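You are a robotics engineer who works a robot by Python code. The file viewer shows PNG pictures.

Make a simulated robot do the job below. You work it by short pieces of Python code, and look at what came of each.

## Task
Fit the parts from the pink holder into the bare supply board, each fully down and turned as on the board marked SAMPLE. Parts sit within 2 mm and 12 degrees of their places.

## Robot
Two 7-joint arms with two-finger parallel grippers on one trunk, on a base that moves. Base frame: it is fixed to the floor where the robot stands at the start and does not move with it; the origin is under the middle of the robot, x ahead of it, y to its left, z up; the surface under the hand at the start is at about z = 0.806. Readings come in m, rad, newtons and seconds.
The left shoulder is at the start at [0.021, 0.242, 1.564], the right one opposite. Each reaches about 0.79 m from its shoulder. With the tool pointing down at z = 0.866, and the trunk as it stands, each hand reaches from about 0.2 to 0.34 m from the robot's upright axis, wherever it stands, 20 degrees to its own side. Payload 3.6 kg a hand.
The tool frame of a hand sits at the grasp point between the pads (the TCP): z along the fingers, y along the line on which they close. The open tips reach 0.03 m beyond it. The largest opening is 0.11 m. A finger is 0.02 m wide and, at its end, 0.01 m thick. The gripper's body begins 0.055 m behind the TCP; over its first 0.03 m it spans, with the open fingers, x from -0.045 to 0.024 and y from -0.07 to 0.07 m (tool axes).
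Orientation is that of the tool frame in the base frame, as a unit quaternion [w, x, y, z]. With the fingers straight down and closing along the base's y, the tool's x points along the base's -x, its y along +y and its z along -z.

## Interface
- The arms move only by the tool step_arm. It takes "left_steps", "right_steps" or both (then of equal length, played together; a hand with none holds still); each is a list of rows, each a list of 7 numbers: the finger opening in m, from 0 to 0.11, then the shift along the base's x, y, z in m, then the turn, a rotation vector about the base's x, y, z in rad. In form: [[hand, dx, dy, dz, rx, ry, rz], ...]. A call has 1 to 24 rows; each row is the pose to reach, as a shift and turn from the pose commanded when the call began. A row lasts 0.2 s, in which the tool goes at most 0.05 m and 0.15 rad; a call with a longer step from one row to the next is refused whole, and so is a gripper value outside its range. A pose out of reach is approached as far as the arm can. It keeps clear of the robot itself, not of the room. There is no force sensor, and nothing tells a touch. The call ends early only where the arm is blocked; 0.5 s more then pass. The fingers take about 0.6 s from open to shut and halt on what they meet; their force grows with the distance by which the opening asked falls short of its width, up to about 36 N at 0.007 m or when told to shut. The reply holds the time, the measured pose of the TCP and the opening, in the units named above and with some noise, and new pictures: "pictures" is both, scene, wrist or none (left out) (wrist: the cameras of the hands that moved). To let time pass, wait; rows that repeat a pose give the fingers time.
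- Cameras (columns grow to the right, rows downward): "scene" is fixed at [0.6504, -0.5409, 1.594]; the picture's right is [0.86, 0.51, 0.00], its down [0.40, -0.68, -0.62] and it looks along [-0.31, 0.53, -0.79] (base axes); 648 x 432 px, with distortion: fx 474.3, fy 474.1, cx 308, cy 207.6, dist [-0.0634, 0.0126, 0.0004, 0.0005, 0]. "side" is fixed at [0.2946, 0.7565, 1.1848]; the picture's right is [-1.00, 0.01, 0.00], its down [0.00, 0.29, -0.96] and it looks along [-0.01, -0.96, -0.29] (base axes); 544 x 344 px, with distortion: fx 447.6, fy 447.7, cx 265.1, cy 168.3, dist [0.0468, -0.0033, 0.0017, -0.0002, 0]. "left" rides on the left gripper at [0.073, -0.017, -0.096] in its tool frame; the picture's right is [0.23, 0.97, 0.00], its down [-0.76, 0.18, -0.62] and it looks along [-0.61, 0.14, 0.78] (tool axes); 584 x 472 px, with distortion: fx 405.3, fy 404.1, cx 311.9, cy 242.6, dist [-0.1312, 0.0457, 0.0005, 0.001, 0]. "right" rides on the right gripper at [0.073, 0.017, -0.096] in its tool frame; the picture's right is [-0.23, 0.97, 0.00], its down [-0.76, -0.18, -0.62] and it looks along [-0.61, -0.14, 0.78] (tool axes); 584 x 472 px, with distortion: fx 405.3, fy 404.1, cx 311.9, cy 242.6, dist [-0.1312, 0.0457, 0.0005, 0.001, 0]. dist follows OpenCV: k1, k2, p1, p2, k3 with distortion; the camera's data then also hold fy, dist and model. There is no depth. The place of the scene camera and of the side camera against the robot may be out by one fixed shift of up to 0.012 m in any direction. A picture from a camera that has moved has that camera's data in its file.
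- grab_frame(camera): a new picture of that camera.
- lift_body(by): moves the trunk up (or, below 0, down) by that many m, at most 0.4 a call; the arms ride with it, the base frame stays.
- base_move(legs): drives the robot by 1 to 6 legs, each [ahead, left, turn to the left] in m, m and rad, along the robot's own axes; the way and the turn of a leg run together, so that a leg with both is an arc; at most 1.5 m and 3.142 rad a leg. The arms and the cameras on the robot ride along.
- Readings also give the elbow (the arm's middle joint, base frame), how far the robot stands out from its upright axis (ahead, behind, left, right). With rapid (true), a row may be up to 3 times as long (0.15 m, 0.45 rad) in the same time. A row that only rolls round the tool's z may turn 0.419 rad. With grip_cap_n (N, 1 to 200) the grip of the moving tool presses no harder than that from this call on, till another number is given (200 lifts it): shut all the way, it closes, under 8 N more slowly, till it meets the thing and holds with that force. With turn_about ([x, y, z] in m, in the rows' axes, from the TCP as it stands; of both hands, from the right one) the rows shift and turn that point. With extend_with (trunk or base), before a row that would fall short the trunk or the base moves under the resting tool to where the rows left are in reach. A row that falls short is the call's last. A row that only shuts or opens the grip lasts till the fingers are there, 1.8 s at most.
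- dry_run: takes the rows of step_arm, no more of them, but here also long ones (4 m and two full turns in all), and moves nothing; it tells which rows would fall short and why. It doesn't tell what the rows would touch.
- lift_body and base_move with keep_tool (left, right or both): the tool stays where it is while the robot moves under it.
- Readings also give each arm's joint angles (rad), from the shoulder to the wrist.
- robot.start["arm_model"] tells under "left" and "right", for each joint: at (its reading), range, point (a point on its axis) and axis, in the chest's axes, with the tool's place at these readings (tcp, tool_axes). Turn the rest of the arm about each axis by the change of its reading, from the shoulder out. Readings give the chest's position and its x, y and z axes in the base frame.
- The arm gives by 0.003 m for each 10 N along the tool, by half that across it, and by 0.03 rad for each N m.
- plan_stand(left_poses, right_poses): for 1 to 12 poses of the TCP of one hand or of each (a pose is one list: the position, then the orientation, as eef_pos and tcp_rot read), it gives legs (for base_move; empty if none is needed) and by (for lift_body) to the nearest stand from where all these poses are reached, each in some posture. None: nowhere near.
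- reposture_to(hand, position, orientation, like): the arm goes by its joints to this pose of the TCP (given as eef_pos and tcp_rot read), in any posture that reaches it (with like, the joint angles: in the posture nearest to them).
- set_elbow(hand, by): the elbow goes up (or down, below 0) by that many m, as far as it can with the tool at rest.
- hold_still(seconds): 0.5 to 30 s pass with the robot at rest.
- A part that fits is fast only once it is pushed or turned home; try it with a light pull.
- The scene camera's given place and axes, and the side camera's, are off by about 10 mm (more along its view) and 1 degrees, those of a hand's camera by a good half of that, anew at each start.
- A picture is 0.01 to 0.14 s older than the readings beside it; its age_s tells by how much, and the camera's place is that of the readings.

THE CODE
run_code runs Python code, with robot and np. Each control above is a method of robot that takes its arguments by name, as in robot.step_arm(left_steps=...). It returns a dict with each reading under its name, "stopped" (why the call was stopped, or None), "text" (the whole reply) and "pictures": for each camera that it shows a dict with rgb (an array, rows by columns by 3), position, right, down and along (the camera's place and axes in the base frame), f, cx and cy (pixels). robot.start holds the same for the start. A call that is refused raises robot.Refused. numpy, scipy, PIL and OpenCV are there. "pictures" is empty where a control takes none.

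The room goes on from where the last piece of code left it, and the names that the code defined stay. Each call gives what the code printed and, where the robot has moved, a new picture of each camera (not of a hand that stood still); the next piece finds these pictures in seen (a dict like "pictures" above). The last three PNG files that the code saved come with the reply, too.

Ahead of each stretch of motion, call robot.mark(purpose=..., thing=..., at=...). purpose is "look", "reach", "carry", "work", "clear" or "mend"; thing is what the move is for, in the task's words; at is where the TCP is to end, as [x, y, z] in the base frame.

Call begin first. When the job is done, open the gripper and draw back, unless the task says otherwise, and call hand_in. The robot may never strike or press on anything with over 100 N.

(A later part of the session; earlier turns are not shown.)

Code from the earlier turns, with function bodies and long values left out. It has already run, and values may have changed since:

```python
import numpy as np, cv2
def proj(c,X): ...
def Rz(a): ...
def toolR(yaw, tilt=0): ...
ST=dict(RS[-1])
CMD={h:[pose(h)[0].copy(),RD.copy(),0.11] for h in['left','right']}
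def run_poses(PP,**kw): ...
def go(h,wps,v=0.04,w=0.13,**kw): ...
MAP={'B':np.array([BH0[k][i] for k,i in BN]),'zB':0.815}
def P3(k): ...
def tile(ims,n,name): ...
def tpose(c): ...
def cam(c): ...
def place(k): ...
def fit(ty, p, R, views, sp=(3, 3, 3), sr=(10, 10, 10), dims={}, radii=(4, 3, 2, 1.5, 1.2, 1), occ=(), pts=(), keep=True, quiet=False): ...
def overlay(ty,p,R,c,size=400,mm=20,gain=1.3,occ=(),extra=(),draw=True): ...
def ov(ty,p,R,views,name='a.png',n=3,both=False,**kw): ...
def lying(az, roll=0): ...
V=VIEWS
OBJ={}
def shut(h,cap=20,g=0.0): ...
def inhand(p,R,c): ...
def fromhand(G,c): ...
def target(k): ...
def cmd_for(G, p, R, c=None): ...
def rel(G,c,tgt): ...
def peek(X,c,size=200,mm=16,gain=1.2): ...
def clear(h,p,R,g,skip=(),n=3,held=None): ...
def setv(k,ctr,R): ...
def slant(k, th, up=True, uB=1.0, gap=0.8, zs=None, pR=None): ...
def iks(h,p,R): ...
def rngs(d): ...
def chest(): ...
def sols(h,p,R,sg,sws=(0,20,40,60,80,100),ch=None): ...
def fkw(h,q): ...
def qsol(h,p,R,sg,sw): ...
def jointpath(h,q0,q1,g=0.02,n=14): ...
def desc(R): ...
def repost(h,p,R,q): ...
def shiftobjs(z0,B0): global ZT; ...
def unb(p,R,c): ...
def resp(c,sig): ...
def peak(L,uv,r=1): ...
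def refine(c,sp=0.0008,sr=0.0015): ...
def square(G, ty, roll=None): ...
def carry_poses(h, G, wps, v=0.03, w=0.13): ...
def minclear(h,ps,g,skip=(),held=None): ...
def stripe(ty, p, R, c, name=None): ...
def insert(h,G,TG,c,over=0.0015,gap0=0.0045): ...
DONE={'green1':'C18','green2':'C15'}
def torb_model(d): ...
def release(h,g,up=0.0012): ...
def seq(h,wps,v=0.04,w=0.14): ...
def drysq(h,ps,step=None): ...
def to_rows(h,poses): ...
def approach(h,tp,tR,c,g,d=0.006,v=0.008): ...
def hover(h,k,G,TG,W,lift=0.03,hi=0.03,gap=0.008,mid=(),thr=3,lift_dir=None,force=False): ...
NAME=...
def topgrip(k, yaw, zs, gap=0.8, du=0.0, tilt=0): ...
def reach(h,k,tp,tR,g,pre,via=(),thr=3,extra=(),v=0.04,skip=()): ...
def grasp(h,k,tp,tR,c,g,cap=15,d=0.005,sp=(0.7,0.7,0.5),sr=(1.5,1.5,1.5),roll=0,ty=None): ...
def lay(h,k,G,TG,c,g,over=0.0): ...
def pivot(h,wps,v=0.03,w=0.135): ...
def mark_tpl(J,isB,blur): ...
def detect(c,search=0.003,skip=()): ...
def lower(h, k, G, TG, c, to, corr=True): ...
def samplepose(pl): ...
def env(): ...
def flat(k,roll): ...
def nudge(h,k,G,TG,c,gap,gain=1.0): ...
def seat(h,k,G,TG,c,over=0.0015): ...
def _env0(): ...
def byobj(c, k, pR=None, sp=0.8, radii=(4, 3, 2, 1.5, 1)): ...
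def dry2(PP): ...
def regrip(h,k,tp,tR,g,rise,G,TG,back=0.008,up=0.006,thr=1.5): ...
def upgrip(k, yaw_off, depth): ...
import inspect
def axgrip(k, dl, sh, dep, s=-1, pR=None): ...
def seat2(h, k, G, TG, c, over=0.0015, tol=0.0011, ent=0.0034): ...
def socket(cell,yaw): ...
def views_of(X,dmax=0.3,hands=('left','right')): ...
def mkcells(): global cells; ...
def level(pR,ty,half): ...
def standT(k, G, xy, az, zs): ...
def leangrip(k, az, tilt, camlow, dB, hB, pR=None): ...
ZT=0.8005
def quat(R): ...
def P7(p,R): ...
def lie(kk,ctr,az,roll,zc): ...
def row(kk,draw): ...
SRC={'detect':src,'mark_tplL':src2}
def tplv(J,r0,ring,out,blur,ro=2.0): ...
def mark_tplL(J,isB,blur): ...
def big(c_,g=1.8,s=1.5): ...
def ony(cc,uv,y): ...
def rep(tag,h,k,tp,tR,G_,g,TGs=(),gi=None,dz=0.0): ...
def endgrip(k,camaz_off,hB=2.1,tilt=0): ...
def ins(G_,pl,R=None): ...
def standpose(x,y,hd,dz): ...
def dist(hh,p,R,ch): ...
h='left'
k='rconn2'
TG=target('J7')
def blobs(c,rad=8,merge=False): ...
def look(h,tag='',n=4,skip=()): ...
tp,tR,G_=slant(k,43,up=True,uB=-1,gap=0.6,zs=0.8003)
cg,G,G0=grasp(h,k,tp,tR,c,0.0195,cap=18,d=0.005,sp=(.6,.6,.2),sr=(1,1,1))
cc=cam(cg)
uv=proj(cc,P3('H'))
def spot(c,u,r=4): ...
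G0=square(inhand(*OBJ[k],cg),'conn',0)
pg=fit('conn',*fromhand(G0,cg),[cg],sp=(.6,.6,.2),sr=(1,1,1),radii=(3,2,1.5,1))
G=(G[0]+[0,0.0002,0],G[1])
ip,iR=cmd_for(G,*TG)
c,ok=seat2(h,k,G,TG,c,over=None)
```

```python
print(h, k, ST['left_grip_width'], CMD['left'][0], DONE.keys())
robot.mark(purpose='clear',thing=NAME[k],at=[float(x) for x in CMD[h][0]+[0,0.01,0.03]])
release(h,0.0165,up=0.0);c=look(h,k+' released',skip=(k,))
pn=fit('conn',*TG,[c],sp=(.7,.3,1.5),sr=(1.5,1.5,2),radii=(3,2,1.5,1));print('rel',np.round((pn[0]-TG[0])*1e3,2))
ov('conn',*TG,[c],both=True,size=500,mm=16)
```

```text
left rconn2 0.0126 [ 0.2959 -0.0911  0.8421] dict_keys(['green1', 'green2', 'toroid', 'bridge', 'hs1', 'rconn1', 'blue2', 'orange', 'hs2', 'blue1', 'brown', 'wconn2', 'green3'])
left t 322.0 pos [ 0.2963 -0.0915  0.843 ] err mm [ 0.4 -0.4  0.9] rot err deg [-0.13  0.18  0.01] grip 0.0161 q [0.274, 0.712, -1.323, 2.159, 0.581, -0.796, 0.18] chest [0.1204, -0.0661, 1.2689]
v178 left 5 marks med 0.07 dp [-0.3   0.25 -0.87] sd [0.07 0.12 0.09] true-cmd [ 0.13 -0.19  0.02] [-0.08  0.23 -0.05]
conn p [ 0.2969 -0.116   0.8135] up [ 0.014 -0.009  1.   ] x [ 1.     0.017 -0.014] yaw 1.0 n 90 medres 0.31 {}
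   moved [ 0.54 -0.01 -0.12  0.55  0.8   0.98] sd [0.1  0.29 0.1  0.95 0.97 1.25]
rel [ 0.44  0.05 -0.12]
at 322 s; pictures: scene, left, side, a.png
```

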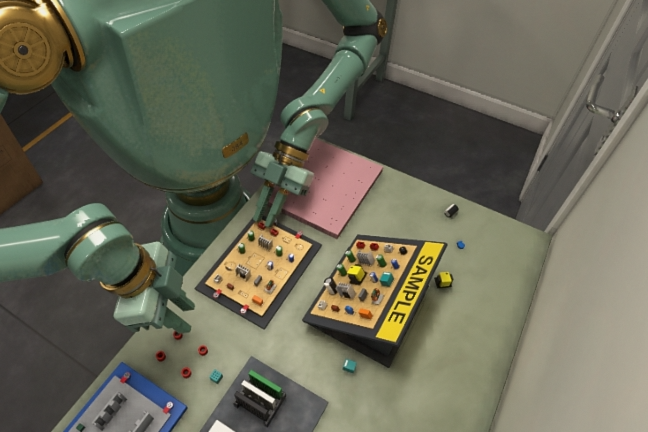

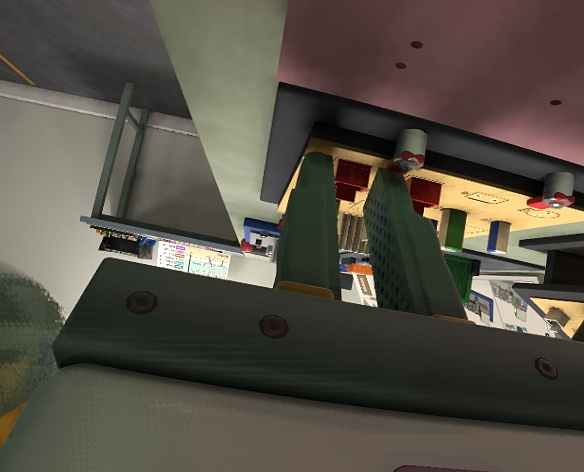

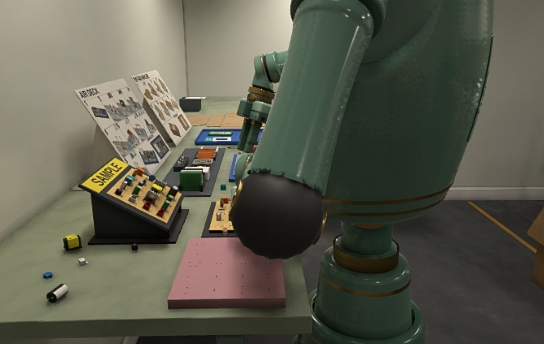

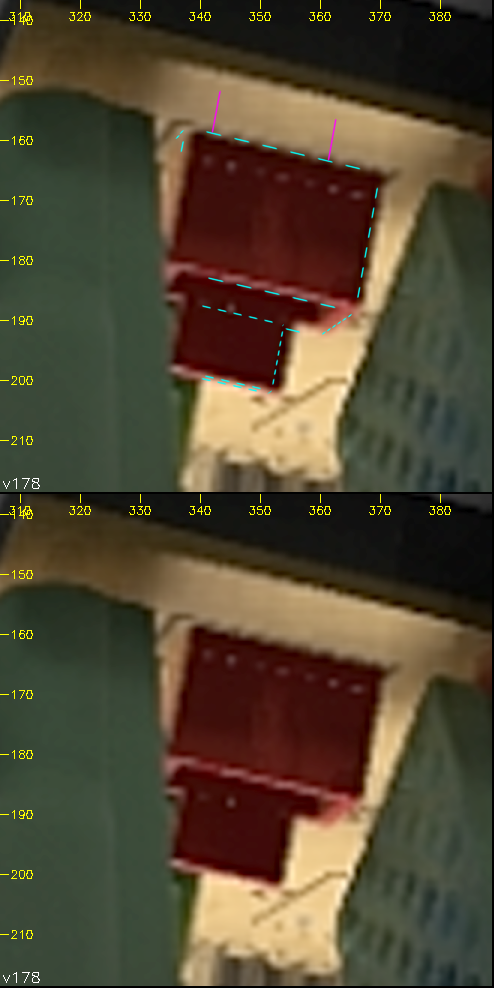

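```python
DONE['rconn2']='J7';OBJ['rconn2']=TG
k='wconn1';TG=target('J6')
pn=fit('conn',*OBJ[k],[V[174],V[124],V[125],V[1]],sp=(1.5,1.5,.2),sr=(.3,5,.3),radii=(3,2,1.5,1));OBJ[k]=pn
def flatgrip(k,up,uc,gap,zs,lean=0.0):
    # plain grip from above of a lying part, across its width; uc: middle of the finger along the part's axis (mm); lean>0 toward its top
    p,R=OBJ[k];u=R[:,2]*[1,1,0];u/=np.linalg.norm(u);v=np.array([0,0,1.]);t=np.radians(lean)
    z=-(np.sin(t)*u+np.cos(t)*v);x=(-np.cos(t)*u+np.sin(t)*v)*(1 if up else -1);tR=np.c_[x,np.cross(z,x),z]
    tip=p+u*uc*1e-3;tip[2]=zs+gap*1e-3+0.01*abs(np.sin(t));tp=tip-0.03*z;return tp,tR,(tR.T@(p-tp),tR.T@R)
tp,tR,G_=flatgrip(k,True,0.5,1.5,ZT,lean=-5);print(desc(tR),clear(h,tp,tR,0.022,(k,),3));sols(h,tp,tR,-1,(0,30,60))
for xy,az in (((0.392,0.031),-125),((0.392,0.031),-150),((0.392,0.073),-150),((0.392,0.031),180)):
    TL=(np.r_[xy,MAP['zH']+0.0043],lying(az,-90));lp,lR=cmd_for(G_,*TL)
    a=slant(k,43,up=True,uB=-1,gap=0.8,zs=MAP['zH'],pR=TL);print(xy,az,clear(h,a[0],a[1],0.018,(k,),2));sols(h,lp,lR,-1,(30,60));sols(h,a[0],a[1],-1,(30,60))
```

```text
conn p [0.6195 0.0179 0.8049] up [-0.787 -0.617 -0.   ] x [ 0.617 -0.787  0.002] yaw -51.9 n 560 medres 0.26 {}
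   moved [ 0.09 -0.37  0.05 -0.02  1.93  0.07] sd [0.11 0.08 0.09 0.28 0.73 0.28]
lean az 38 tilt 5 cam az 38 [(1.5, 'f:table'), (13.1, 'b:stand'), (30.9, 'b:standbase')]
   sw 0 [ 0.59 -0.05 -0.07  1.21  0.85 -2.21 -1.39] m 0.35 elbow [0.36 0.11 1.01]
   sw 30 [ 0.67  0.22 -0.52  1.21  1.23 -2.07 -1.18] m 0.63 elbow [0.39 0.18 1.03]
   sw 60 [ 0.88  0.43 -1.03  1.21  1.51 -1.77 -1.1 ] m 0.83 elbow [0.43 0.23 1.07]
(0.392, 0.031) -125 [(0.8, 'f:holder'), (16.3, 'f:table')]
   sw 30 [ 0.08  0.43 -0.61  2.15  1.32 -2.34 -0.31] m 0.36 elbow [0.24 0.28 0.98]
   sw 60 [ 0.48  0.73 -1.11  2.15  1.35 -1.92 -0.16] m 0.36 elbow [0.34 0.33 1.04]
(0.392, 0.031) -150 [(0.8, 'f:holder'), (16.3, 'f:table')]
   sw 30 [ 0.11  0.42 -0.62  2.13  1.38 -2.41 -0.69] m 0.38 elbow [0.24 0.27 0.98]
   sw 60 [ 0.51  0.71 -1.13  2.13  1.41 -1.96 -0.57] m 0.38 elbow [0.34 0.32 1.04]
(0.392, 0.073) -150 [(0.8, 'f:holder'), (16.3, 'f:table')]
   sw 30 [-0.01  0.45 -0.45  2.18  1.38 -2.41 -0.82] m 0.33 elbow [0.21 0.29 0.98]
   sw 60 [ 0.34  0.8  -0.94  2.18  1.39 -1.97 -0.7 ] m 0.33 elbow [0.31 0.35 1.04]
   sw 30 [ 0.17  0.51 -1.3   2.15  0.61 -2.65 -0.15] m 0.22 elbow [0.25 0.28 0.98]
(0.392, 0.031) 180 [(0.8, 'f:holder'), (16.3, 'f:table')]
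   sw 30 [ 0.14  0.41 -0.65  2.11  1.44 -2.49 -1.13] m 0.37 elbow [0.25 0.26 0.98]
   sw 60 [ 0.55  0.68 -1.16  2.11  1.45 -2.03 -1.04] m 0.40 elbow [0.35 0.31 1.04]
   sw 30 [ 0.11  0.63 -1.33  2.23  0.07 -1.98 -0.94] m 0.28 elbow [0.24 0.32 1.  ]
   sw 60 [ 0.66  0.6  -1.92  2.23  0.54 -2.32 -0.3 ] m 0.28 elbow [0.36 0.29 1.03]
at 322 s; pictures: none, as the robot has not moved
```

```python
TL=(np.array([0.522,0.112,ZT+0.0041]),lying(-120,-90));lp,lR=cmd_for(G_,*TL)
a=slant(k,43,up=True,uB=-1,gap=0.8,zs=ZT,pR=TL);print(clear(h,a[0],a[1],0.019,(k,),3));sols(h,a[0],a[1],-1,(30,60))
p_,R_,_=CMD[h];pre=tp+[0,0.002,0.02]
c=reach(h,k,tp,tR,0.023,pre,via=[(p_+[0,0.012,0.025],R_,0.0165),(np.array([0.42,0.02,0.905]),toolR(-112,25),0.02),(np.array([0.575,0.045,0.885]),tR,0.023)],extra=[(tp+[0,0,0.02],tR,0),(lp,lR,0)])
if c is not None:
    ov('conn',*OBJ[k],[c],both=True,size=450,mm=14)
```

```text
[(0.8, 'f:table'), (28.3, 'b:holder'), (32.4, 'b:stand')]
   sw 30 [ 0.28  0.29 -0.79  1.72  0.67 -2.57 -0.22] m 0.30 elbow [0.28 0.22 0.97]
   sw 60 [ 0.64  0.48 -1.29  1.72  1.28 -2.68  0.32] m 0.18 elbow [0.37 0.25 1.03]
14 lean az 38 tilt 5 cam az 38 [(8.8, 'b:stand', '12/13'), (14.2, 'f:wconn1', '13/13'), (21.5, 'f:table', '13/13'), (30.8, 'f:clamps', '1/13')]
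dry: every row is in reach
left t 325.3 pos [0.6202 0.0227 0.852 ] err mm [-1.   1.5 -0.8] rot err deg [-0.04  0.2  -0.15] grip 0.0234 q [1.115, 0.532, -1.422, 1.285, 1.714, -1.569, -1.061] chest [0.1205, -0.0661, 1.2689]
v179 left 10 marks med 0.13 dp [ 0.74 -0.22  0.22] sd [0.53 0.2  0.42] true-cmd [-0.26  1.28 -0.6 ] [-0.04  0.2  -0.09]
at 325 s; pictures: scene, left, side, a.png
```

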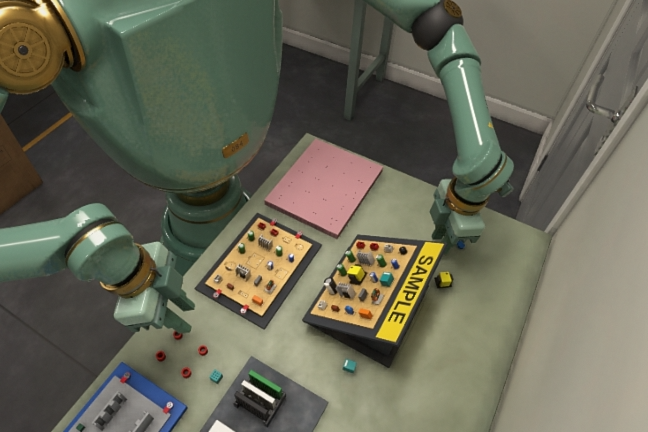

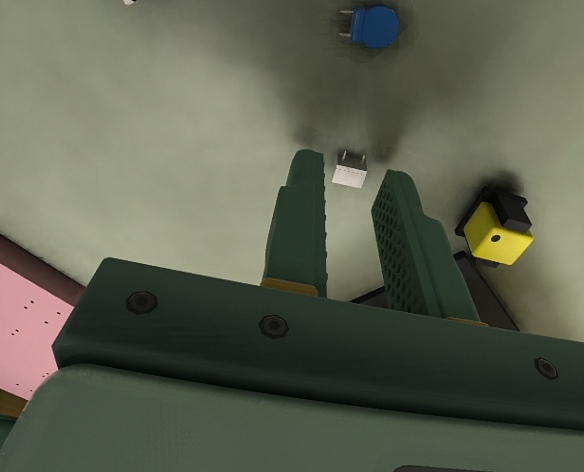

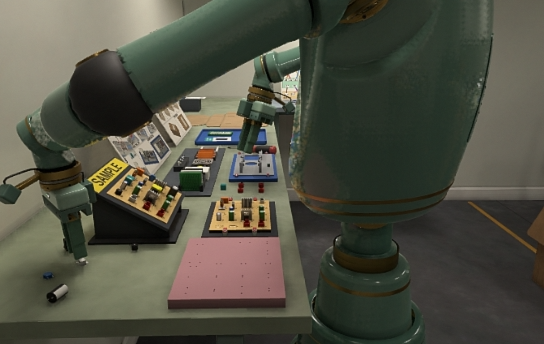

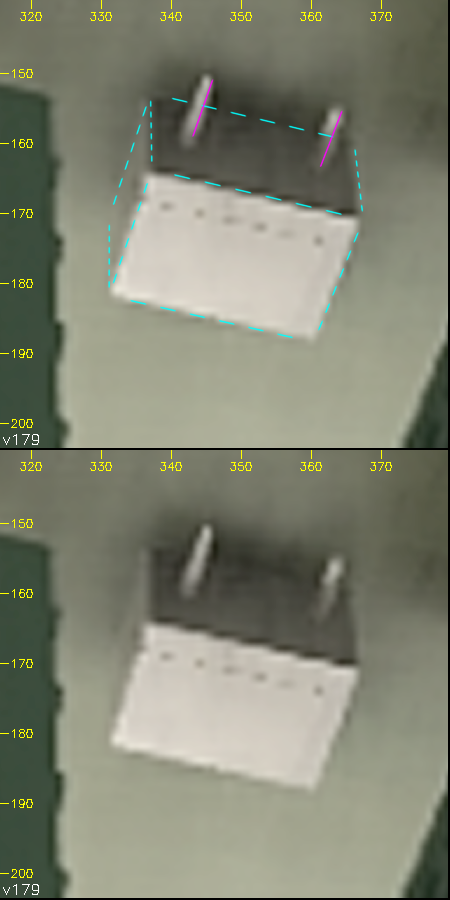

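```python
cw=c
cg,G,G0=grasp(h,k,tp,tR,c,0.021,cap=15,d=0.007,sp=(.8,.8,.3),sr=(1,1,1))
cw2=cg;print(ST['left_grip_width'])
if ST['left_grip_width']>0.012:
    c=hover(h,k,G,TL,0.013,lift_dir=np.array([-0.002,0.006,0.016]),hi=0.016,gap=0.004,thr=2)
    if c is not None:
        rel(G,c,TL)
pm=fit('mov',*OBJ['mov'],[cw,V[124],V[125],V[119]],sp=(1.5,1.5,.2),sr=(.3,5,.3),dims={'D':.6,'H':.8,'T':.3,'W':1,'B':1},radii=(4,3,2,1.5,1))
pt=fit('trafo',*OBJ['trafo'],[cw,V[119],V[1],V[0]],sp=(1.5,1.5,.3),sr=(.3,.3,4),dims={'H':.7,'x':.7,'y':.7,'cx':.7,'cy':.7,'ch':.7,'X':.7,'Y':.7},radii=(4,3,2,1.5,1),occ=[env()['stand']])
tile([overlay('mov',*pm,cw,size=500,mm=16),overlay('trafo',*pt,cw,size=500,mm=26),overlay('mov',*pm,cw,size=500,mm=16,draw=False),overlay('trafo',*pt,cw,size=500,mm=26,draw=False)],2,'a.png')
```

```text
left t 326.4 pos [0.6217 0.0171 0.8329] err mm [ 0.2 -0.8 -0.5] rot err deg [-0.08  0.4  -0.23] grip 0.0214 q [1.086, 0.49, -1.421, 1.211, 1.679, -1.527, -1.105] chest [0.1206, -0.0661, 1.2689]
left t 327.5 pos [0.6214 0.0171 0.8334] err mm [-0.1 -0.8 -0. ] rot err deg [ 0.28  0.04 -0.24] grip 0.0126 q [1.087, 0.492, -1.424, 1.222, 1.67, -1.527, -1.093] chest [0.1206, -0.0661, 1.2689]
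v180 left 6 marks med 0.22 dp [ 0.05  0.35 -0.8 ] sd [0.59 0.22 0.41] true-cmd [-0.01 -0.48 -0.8 ] [ 0.29 -0.03 -0.17]
conn p [0.6197 0.0162 0.805 ] up [-0.788 -0.615 -0.005] x [ 0.615 -0.788 -0.001] yaw -52.0 n 15 medres 0.10 {}
   moved [-0.74 -0.58  0.09  0.28 -0.07  0.04] sd [0.54 0.65 0.29 0.94 0.98 0.99]
tool off [-0.86  1.54  0.28] G [ 0.06  0.   27.71] G0 [ 1.    0.   27.75]
0.0126
6 lean az 60 tilt 5 cam az 60 [(3.8, 'part:table', '6/6'), (5.0, 'f:table', '6/6'), (13.2, 'b:stand', '1/6'), (37.4, 'f:mov', '1/6')]
dry: every row is in reach
left t 329.1 pos [0.5225 0.116  0.8362] err mm [-0.7  2.  -0.1] rot err deg [0.19 0.23 0.05] grip 0.0126 q [0.946, 0.932, -1.447, 1.798, 1.529, -1.415, -0.579] chest [0.1209, -0.0664, 1.2688]
v181 left 2 marks med 0.03 dp [ 0.34 -0.17 -0.22] sd [0.48 0.29 0.47] true-cmd [-0.32  1.82 -0.29] [0.19 0.22 0.05]
v181 left 7 marks med 0.06 dp [ 0.57 -0.04 -0.06] sd [0.27 0.16 0.33] true-cmd [-0.09  1.95 -0.13] [0.18 0.26 0.07]
  part-target mm [-0.21  2.04  3.87] deg [0.2 0.3 0.1]
mov p [0.6511 0.063  0.803 ] up [ 0.702 -0.712 -0.002] x [0.712 0.702 0.   ] yaw 44.6 n 547 medres 0.18 {'D': 13.94, 'H': 15.4, 'T': 4.64, 'W': 9.64, 'B': 3.13}
   moved [ 0.42  0.34 -0.12  0.06  3.39  0.01] sd [0.07 0.08 0.07 0.28 0.83 0.28 0.13 0.11 0.13 0.22 0.16]
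trafo p [ 0.6552 -0.0436  0.8054] up [ 0.003 -0.     1.   ] x [ 0.589 -0.808 -0.002] yaw -53.9 n 663 medres 0.12 {'H': 21.99, 'x': 19.63, 'y': 18.02, 'cx': 11.53, 'cy': 27.26, 'ch': 23.29, 'X': 21.5, 'Y': 27.79}
   moved [ 0.05  0.28 -0.23 -0.09  0.09  0.17] sd [0.07 0.15 0.17 0.25 0.27 0.48 0.22 0.21 0.25 0.33 0.29 0.3  0.29 0.25]
at 329 s; pictures: scene, left, side, a.png
```

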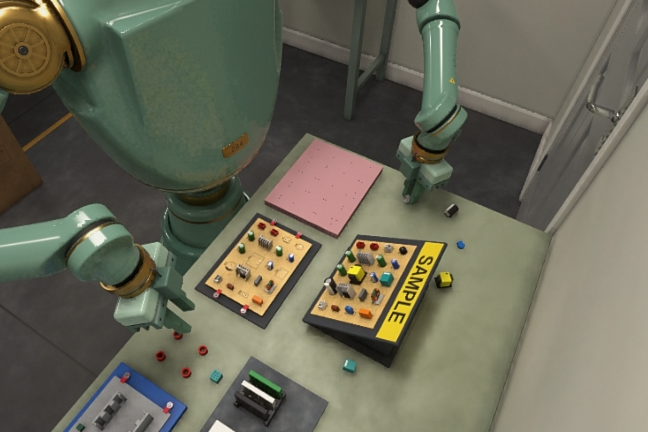

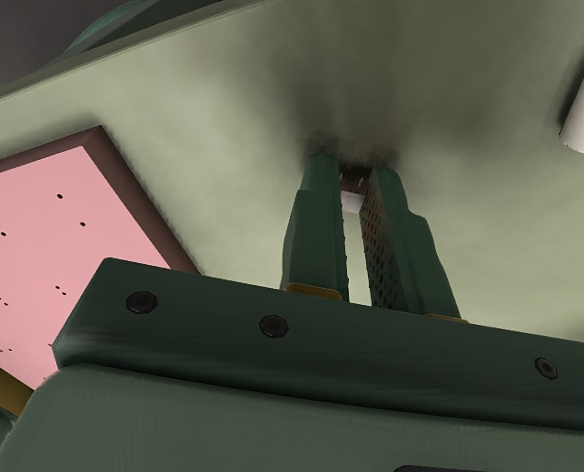

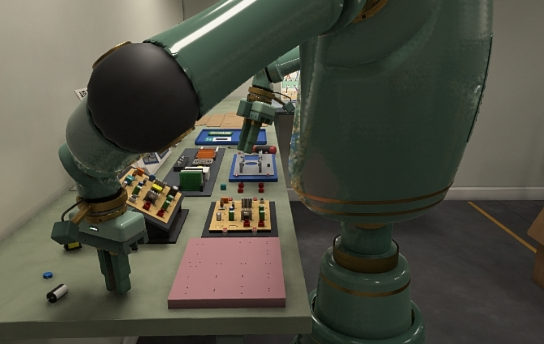

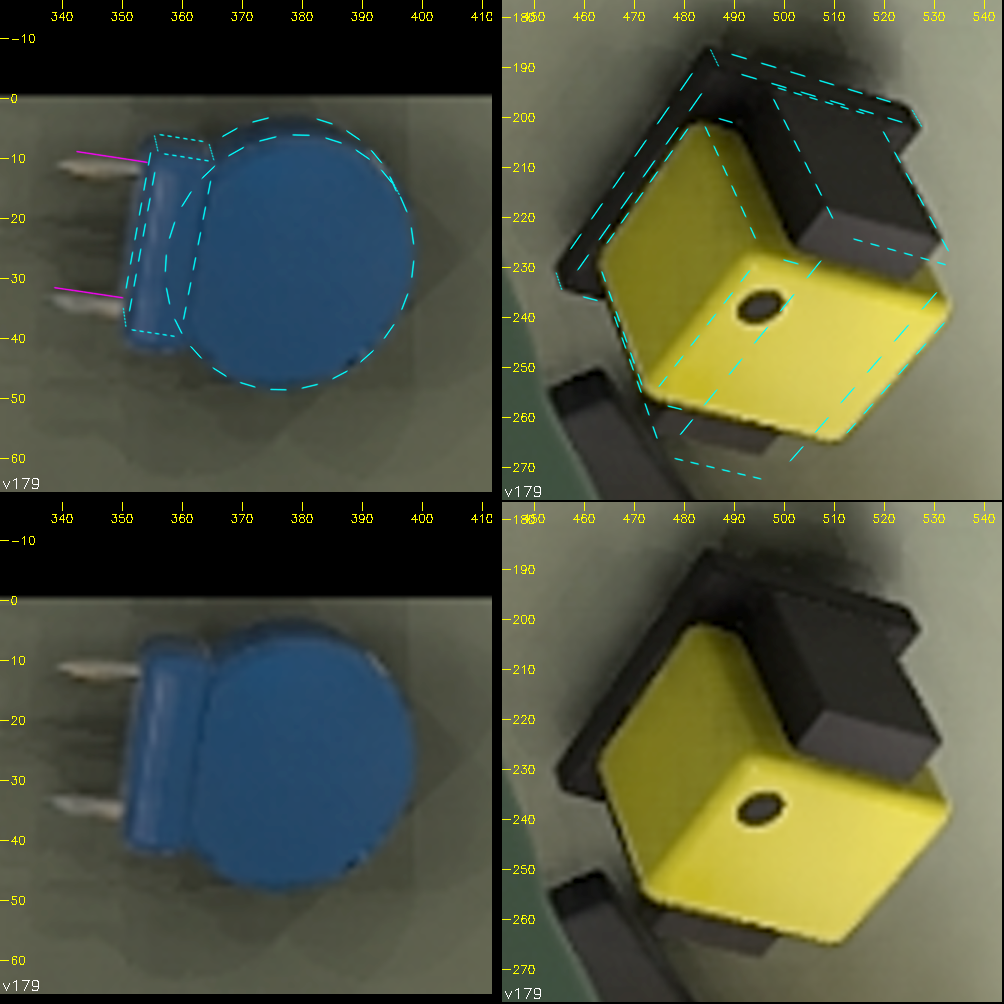

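```python
OBJ['mov']=pm;OBJ['trafo']=pt
c1=lay(h,k,G,TL,c,0.0195,over=0.0)
p,R=OBJ[k];OBJ[k]=(p,lying(np.degrees(np.arctan2(R[1,2],R[0,2])),-90))
tp,tR,G2=slant(k,43,up=True,uB=-1,gap=0.8,zs=0.8003)
c=regrip(h,k,tp,tR,0.0195,0.003,G2,TG,back=0.002,up=0.003,thr=1.0)
if c is not None:
    pn=fit('conn',*OBJ[k],[c,c1],sp=(1,1,.1),sr=(.3,4,.3),radii=(3,2,1.5,1));ov('conn',*pn,[c],both=True,size=400,mm=14)
```

```text
left t 329.8 pos [0.5217 0.1129 0.8331] err mm [-1.5  0.8  0.7] rot err deg [0.08 0.31 0.13] grip 0.0126 q [0.937, 0.923, -1.447, 1.791, 1.515, -1.401, -0.583] chest [0.1205, -0.066, 1.2689]
v182 left 2 marks med 0.13 dp [ 1.02  0.01 -0.54] sd [0.49 0.28 0.47] true-cmd [-0.52  0.86  0.16] [0.08 0.3  0.13]
v182 left 7 marks med 0.10 dp [ 1.15  0.02 -0.44] sd [0.31 0.16 0.36] true-cmd [-0.4   0.87  0.27] [0.1  0.3  0.11]
  part-target mm [-0.33 -1.13  0.4 ] deg [-0.1  0.   0. ]
left t 331.0 pos [0.5212 0.1124 0.8313] err mm [-2.   0.3 -1.1] rot err deg [0.08 0.31 0.13] grip 0.0198 q [0.937, 0.923, -1.447, 1.789, 1.515, -1.4, -0.583] chest [0.1205, -0.066, 1.2689]
[(2.3, 'f:wconn1', '1/9'), (4.0, 'f:table', '1/9'), (31.4, 'b:holder', '9/9'), (33.0, 'b:stand', '9/9')]
dry: every row is in reach
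left t 333.3 pos [0.5076 0.0871 0.8334] err mm [-0.   0.6 -0.9] rot err deg [ 0.14  0.14 -0.  ] grip 0.0198 q [1.045, 0.487, -1.815, 1.738, 1.518, -2.409, 0.492] chest [0.1204, -0.066, 1.2689]
v183 left 2 marks med 0.13 dp [-0.31  0.1   0.56] sd [0.26 0.25 0.59] true-cmd [-0.33  0.7  -0.36] [0.16 0.16 0.01]
v183 left 3 marks med 0.10 dp [-0.18  0.06  0.77] sd [0.14 0.15 0.31] true-cmd [-0.19  0.66 -0.15] [0.17 0.16 0.04]
conn p [0.5215 0.1106 0.8047] up [-0.497 -0.868  0.   ] x [ 0.868 -0.497  0.   ] yaw -29.8 n 111 medres 0.17 {}
   moved [-0.12 -0.24  0.   -0.02  0.18  0.01] sd [0.08 0.06 0.09 0.29 0.85 0.29]
at 333 s; pictures: scene, left, side, a.png
```

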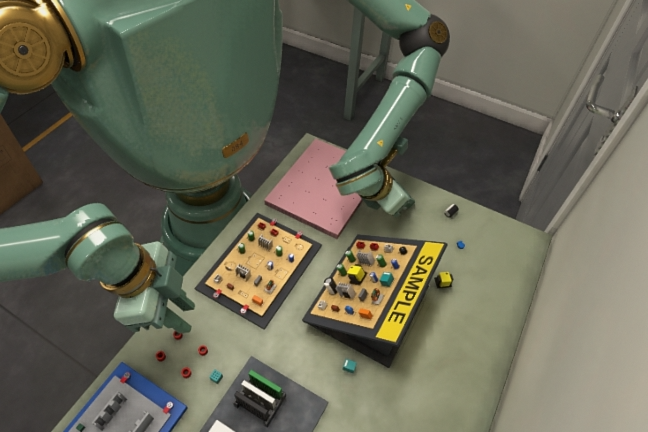

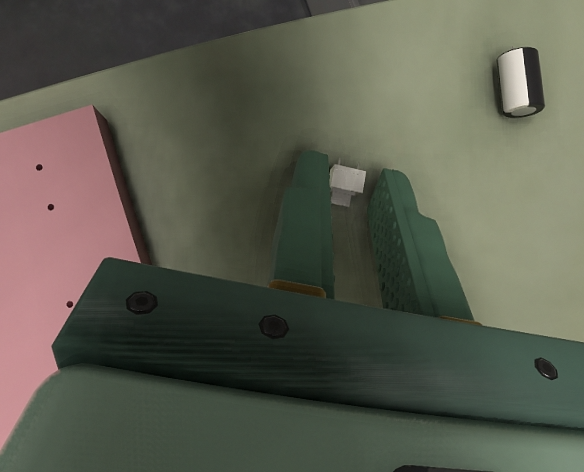

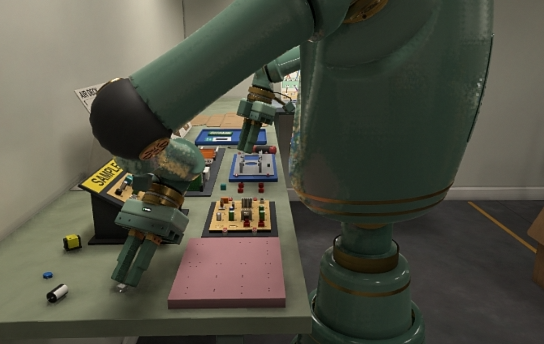

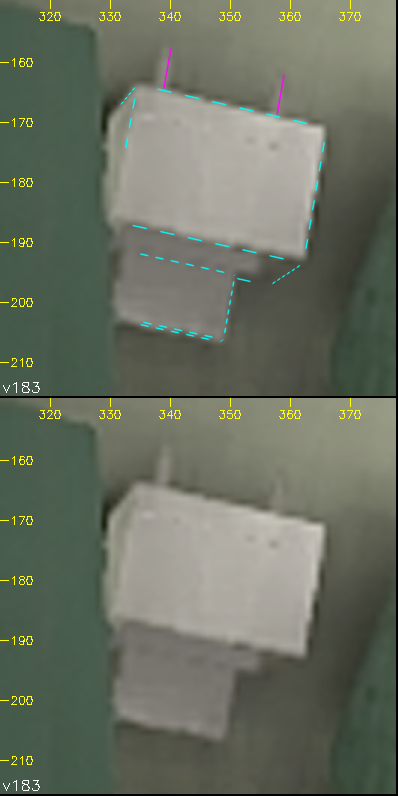

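```python
OBJ[k]=pn;tp,tR,G2=slant(k,43,up=True,uB=-0.8,gap=0.8,zs=0.8004)
a,b_=unb(tp,tR,c);go(h,[(a,b_,0.0195)],v=0.003);shut(h,18);cg=look(h,k+' grip')
G0=square(inhand(*OBJ[k],cg),'conn',0);pg=fit('conn',*fromhand(G0,cg),[cg],sp=(.6,.6,.2),sr=(1,1,1),radii=(3,2,1.5,1));G=square(inhand(*pg,cg),'conn',0)
print('tool off',np.round(tR.T@(tpose(cg)[0]-tp)*1e3,2),'G',np.round(G[0]*1e3,2),'G0',np.round(G0[0]*1e3,2),np.round(inhand(*pg,cg)[0]*1e3,2),ST['left_grip_width'])
G=(G[0]+[0,0.0002,0],G[1]);ip,iR=cmd_for(G,*TG);print(clear(h,ip+[0,0,0.0022],iR,0.0165,(k,),3))
if ST['left_grip_width']>0.012:
    c=hover(h,k,G,TG,0.013,lift=0.042,hi=0.028,gap=0.0068,thr=2.5)
    if c is not None:
        rel(G,c,TG);ov('conn',*fromhand(G,c),[c],both=True,size=500,mm=16,extra=[np.array([np.r_[q,MAP['zB']],np.r_[q,MAP['zB']+0.0025]]) for q in place('J6')])
```

```text
left t 334.2 pos [0.5081 0.0863 0.8297] err mm [-0.2 -0.3 -0.4] rot err deg [ 0.19  0.45 -0.01] grip 0.0198 q [1.038, 0.483, -1.812, 1.721, 1.499, -2.391, 0.473] chest [0.1205, -0.0661, 1.2689]
left t 335.5 pos [0.5084 0.0865 0.8295] err mm [ 0.1 -0.1 -0.6] rot err deg [-0.03  0.32  0.01] grip 0.0121 q [1.037, 0.487, -1.812, 1.724, 1.491, -2.384, 0.469] chest [0.1204, -0.0661, 1.2689]
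v184 left 2 marks med 0.03 dp [0.5  0.92 0.24] sd [0.26 0.24 0.57] true-cmd [ 0.58  0.84 -0.38] [-0.02  0.33 -0.01]
v184 left 3 marks med 0.04 dp [0.63 0.81 0.52] sd [0.13 0.14 0.29] true-cmd [ 0.7   0.73 -0.1 ] [-0.02  0.33 -0.01]
conn p [0.5229 0.1109 0.8047] up [-0.497 -0.868  0.004] x [ 0.868 -0.497  0.   ] yaw -29.8 n 42 medres 0.20 {}
   moved [ 0.69  0.61  0.02 -0.22  0.01  0.06] sd [0.17 0.09 0.2  0.9  0.9  0.99]
tool off [0.41 0.74 0.31] G [ 2.87  0.   37.17] G0 [ 2.23  0.   36.58] [ 2.87  0.3  37.17] 0.0121
[(1.5, 'f:clamps'), (1.9, 'f:board'), (5.1, 'f:rconn1')]
16 lean az 90 tilt 47 cam az 90 [(4.8, 'f:clamps', '16/16'), (6.5, 'f:board', '16/16'), (6.8, 'part:board', '16/16'), (7.3, 'f:rconn1', '16/16')]
dry: every row is in reach
left t 339.2 pos [ 0.3554 -0.0894  0.8477] err mm [-0.9  1.4 -0.2] rot err deg [-0.15 -0.   -0.  ] grip 0.0121 q [0.431, 0.735, -1.307, 2.086, 0.81, -0.747, 0.063] chest [0.1204, -0.066, 1.2689]
v185 left 4 marks med 0.06 dp [ 0.51 -0.5   0.29] sd [0.07 0.1  0.08] true-cmd [-0.35  0.87  0.1 ] [-0.13 -0.   -0.04]
v185 left 4 marks med 0.06 dp [ 0.51 -0.5   0.29] sd [0.07 0.1  0.08] true-cmd [-0.35  0.87  0.1 ] [-0.13 -0.   -0.04]
  part-target mm [-0.36  0.81  6.96] deg [-0.1 -0.  -0. ]
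at 339 s; pictures: scene, left, side, a.png
```

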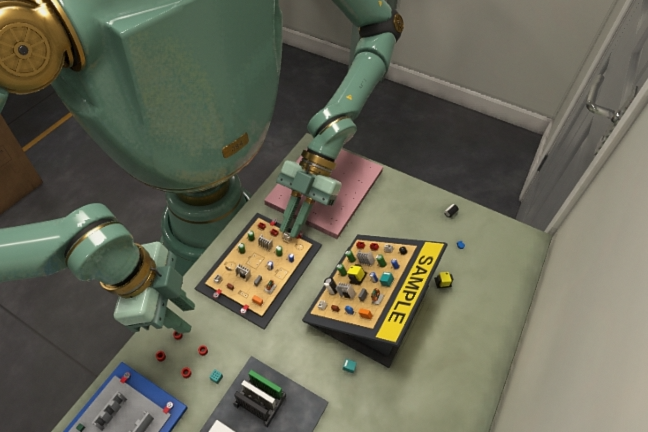

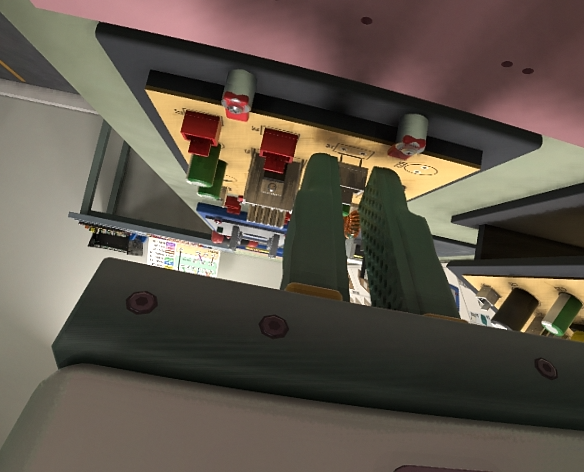

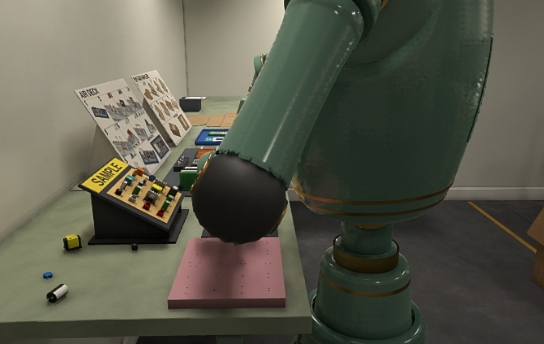

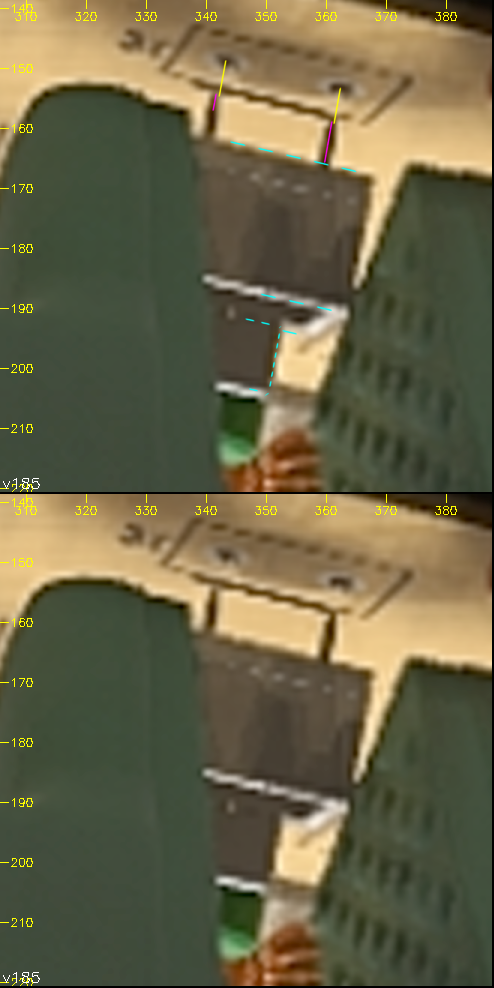

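```python
c,ok=seat2(h,k,G,TG,c,over=None);print(ok)
ov('conn',*fromhand(G,c),[c],both=True,size=500,mm=16,extra=[np.array([np.r_[q,MAP['zB']],np.r_[q,MAP['zB']+0.0025]]) for q in place('J6')])
```

```text
part-target mm [-0.36  0.81  6.96] deg [-0.1 -0.  -0. ]
left t 340.2 pos [ 0.3555 -0.0899  0.8441] err mm [-1.1  1.6  0.6] rot err deg [-0.15 -0.   -0.  ] grip 0.0121 q [0.431, 0.726, -1.312, 2.068, 0.808, -0.738, 0.054] chest [0.1204, -0.066, 1.2689]
v186 left 6 marks med 0.14 dp [ 0.64 -1.61 -0.69] sd [0.05 0.07 0.05] true-cmd [-0.45 -0.   -0.11] [-0.04  0.08 -0.06]
  part-target mm [-0.19 -0.75  2.34] deg [-0.   0.1 -0.1]
True
at 340 s; pictures: scene, left, side, a.png
```

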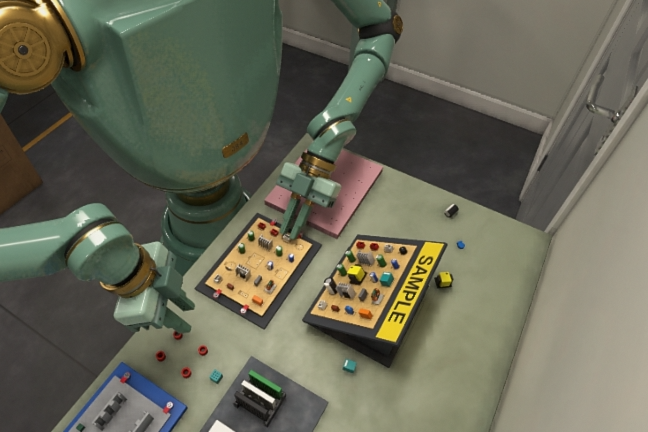

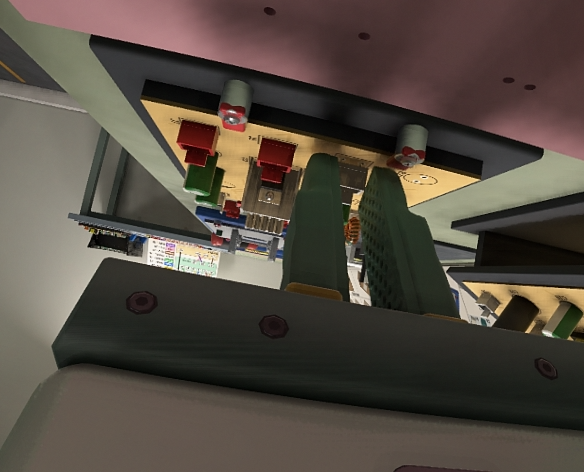

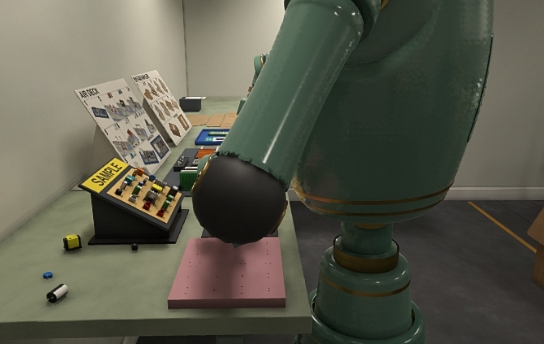

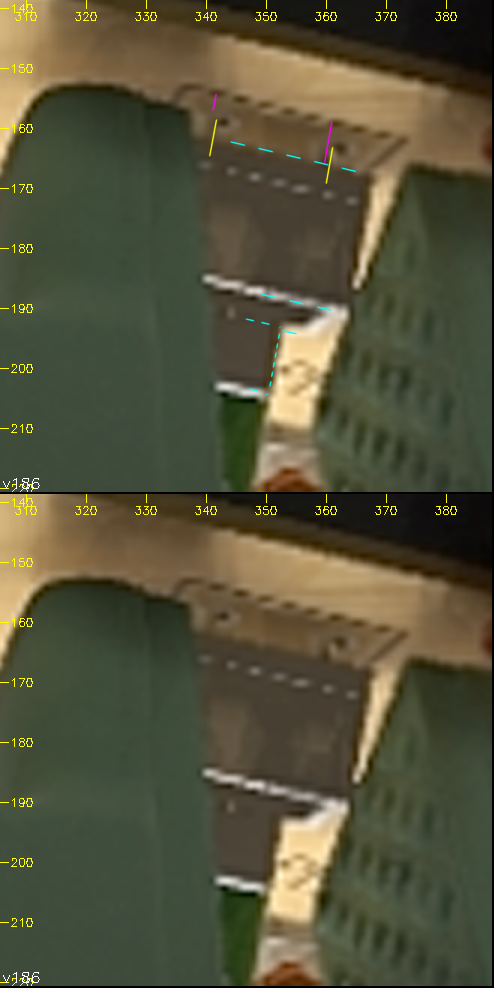

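```python
robot.mark(purpose='clear',thing=NAME[k],at=[float(x) for x in CMD[h][0]+[0,0.01,0.03]])
p_,R_,_=CMD[h];run_poses({h:[(p_-[0,0,0.0005],R_,0.0)]}) if False else None
release(h,0.0165,up=0.0);c=look(h,k+' released',skip=(k,))
pn=fit('conn',*TG,[c],sp=(.7,.3,1.5),sr=(1.5,1.5,2),radii=(3,2,1.5,1));print('rel',np.round((pn[0]-TG[0])*1e3,2))
ims=[overlay('conn',*TG,c,size=400,mm=16),overlay('conn',*TG,c,size=400,mm=16,draw=False)]
ps_,Rs_=samplepose('BZ');vv=[i for i,_,_ in views_of(ps_,0.22)];print(vv)
ims+=[peek(ps_+Rs_[:,2]*0.007,V[i],400,12,1.8) for i in vv[:4]];tile(ims,3,'a.png')
DONE['wconn1']='J6';OBJ['wconn1']=TG
k='buzz'
for az,tl in ((90,25),(75,28),(60,30)):
    a=leangrip(k,az,tl,True,7.0,2.0);rep(k,'left',k,*a,0.019,[(target('BZ')[0],Rz(0))],0.015);print(rngs(iks(h,a[0],a[1])))
```

```text
left t 341.0 pos [ 0.3558 -0.0901  0.8437] err mm [-0.8  1.4  0.2] rot err deg [-0.15 -0.   -0.  ] grip 0.0165 q [0.431, 0.724, -1.312, 2.066, 0.81, -0.737, 0.052] chest [0.1204, -0.0661, 1.2689]
v187 left 4 marks med 0.17 dp [ 0.66 -1.51 -0.54] sd [0.06 0.07 0.09] true-cmd [-0.13 -0.11 -0.37] [-0.09  0.07 -0.04]
conn p [ 0.3562 -0.1159  0.8136] up [ 0.023 -0.02   1.   ] x [ 1.     0.016 -0.022] yaw 0.9 n 81 medres 0.30 {}
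   moved [-0.1  -0.03 -0.06  1.15  1.29  0.9 ] sd [0.1  0.29 0.11 0.99 0.97 1.32]
rel [-0.25  0.11 -0.06]
[]
buzz lean az 90 tilt 25 cam az 90 [(6.4, 'f:table'), (16.8, 'f:stand')]
        -> lean az 151 tilt 25 cam az 151 [(2.0, 'f:board'), (8.2, 'f:wconn1'), (8.8, 'f:blue1')]
{1: (-20, 120), -1: (-20, 120)}
buzz lean az 75 tilt 28 cam az 75 [(6.4, 'f:table'), (14.0, 'b:stand')]
        -> lean az 136 tilt 28 cam az 136 [(2.0, 'f:board'), (3.9, 'f:wconn1'), (10.5, 'f:blue1')]
{1: (-20, 120), -1: (-20, 120)}
buzz lean az 60 tilt 30 cam az 60 [(1.6, 'b:stand'), (6.4, 'f:table')]
        -> lean az 121 tilt 30 cam az 121 [(2.0, 'f:board'), (2.6, 'f:wconn1'), (10.6, 'f:carrier')]
{1: (-20, 120), -1: (-20, 120)}
at 341 s; pictures: scene, left, side, a.png
```

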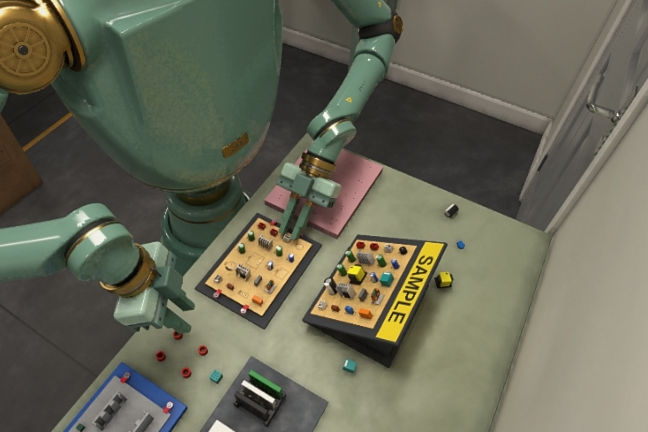

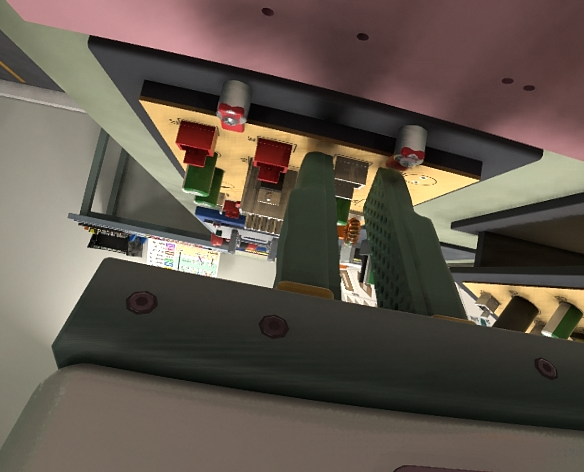

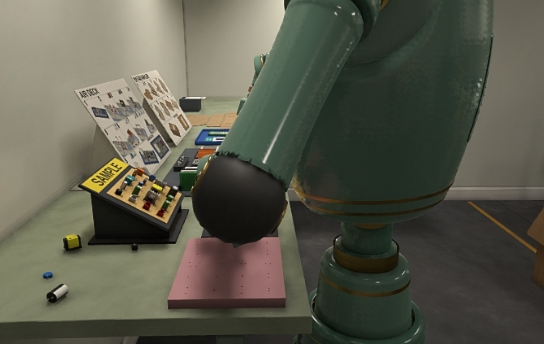

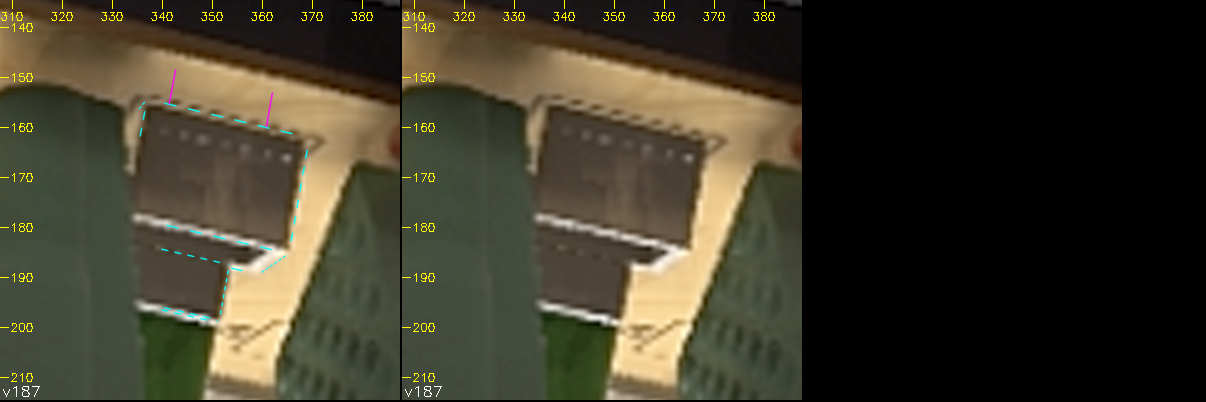

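```python
TG=(target('BZ')[0],Rz(0))
tp,tR,G_=leangrip(k,90,25,True,5.0,1.8);rep(k,h,k,tp,tR,G_,0.020,[TG],0.015);ip,iR=cmd_for(G_,*TG)
p_,R_,_=CMD[h];pre=tp+[0,0.012,0.012]
c=reach(h,k,tp,tR,0.021,pre,via=[(p_+[0,0.014,0.024],R_,0.0165),(np.array([0.44,-0.005,0.875]),toolR(-90,35),0.02),(pre+[-0.008,0.010,0.014],tR,0.021)],extra=[(tp+[0,0.015,0.03],tR,0),(ip+[0,0.03,0.04],iR,0),(ip,iR,0)])
if c is not None:
    ov('buzz',*OBJ[k],[c],both=True,size=500,mm=14,gain=1.8)
```

```text
buzz lean az 90 tilt 25 cam az 90 [(6.2, 'f:table'), (15.0, 'f:stand')]
        -> lean az 151 tilt 25 cam az 151 [(1.8, 'f:board'), (8.0, 'f:blue1'), (9.9, 'f:wconn1')]
8 lean az 90 tilt 25 cam az 90 [(11.7, 'f:buzz', '7/7'), (18.2, 'f:table', '7/7'), (20.3, 'f:stand', '4/7'), (26.9, 'f:holder', '2/7')]
dry: every row is in reach
left t 343.1 pos [ 0.5342 -0.0134  0.8508] err mm [-1.8 -0.2  0.6] rot err deg [-0.    0.16 -0.04] grip 0.0204 q [0.895, 0.75, -1.351, 1.728, 1.482, -1.117, -0.161] chest [0.1203, -0.0658, 1.2689]
v188 left 3 marks med 0.19 dp [ 0.33  0.31 -0.75] sd [0.33 0.44 0.39] true-cmd [-1.47  0.08 -0.1 ] [-0.    0.14 -0.05]
v188 left 3 marks med 0.19 dp [ 0.33  0.31 -0.75] sd [0.33 0.44 0.39] true-cmd [-1.47  0.08 -0.1 ] [-0.    0.14 -0.05]
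at 343 s; pictures: scene, left, side, a.png
```

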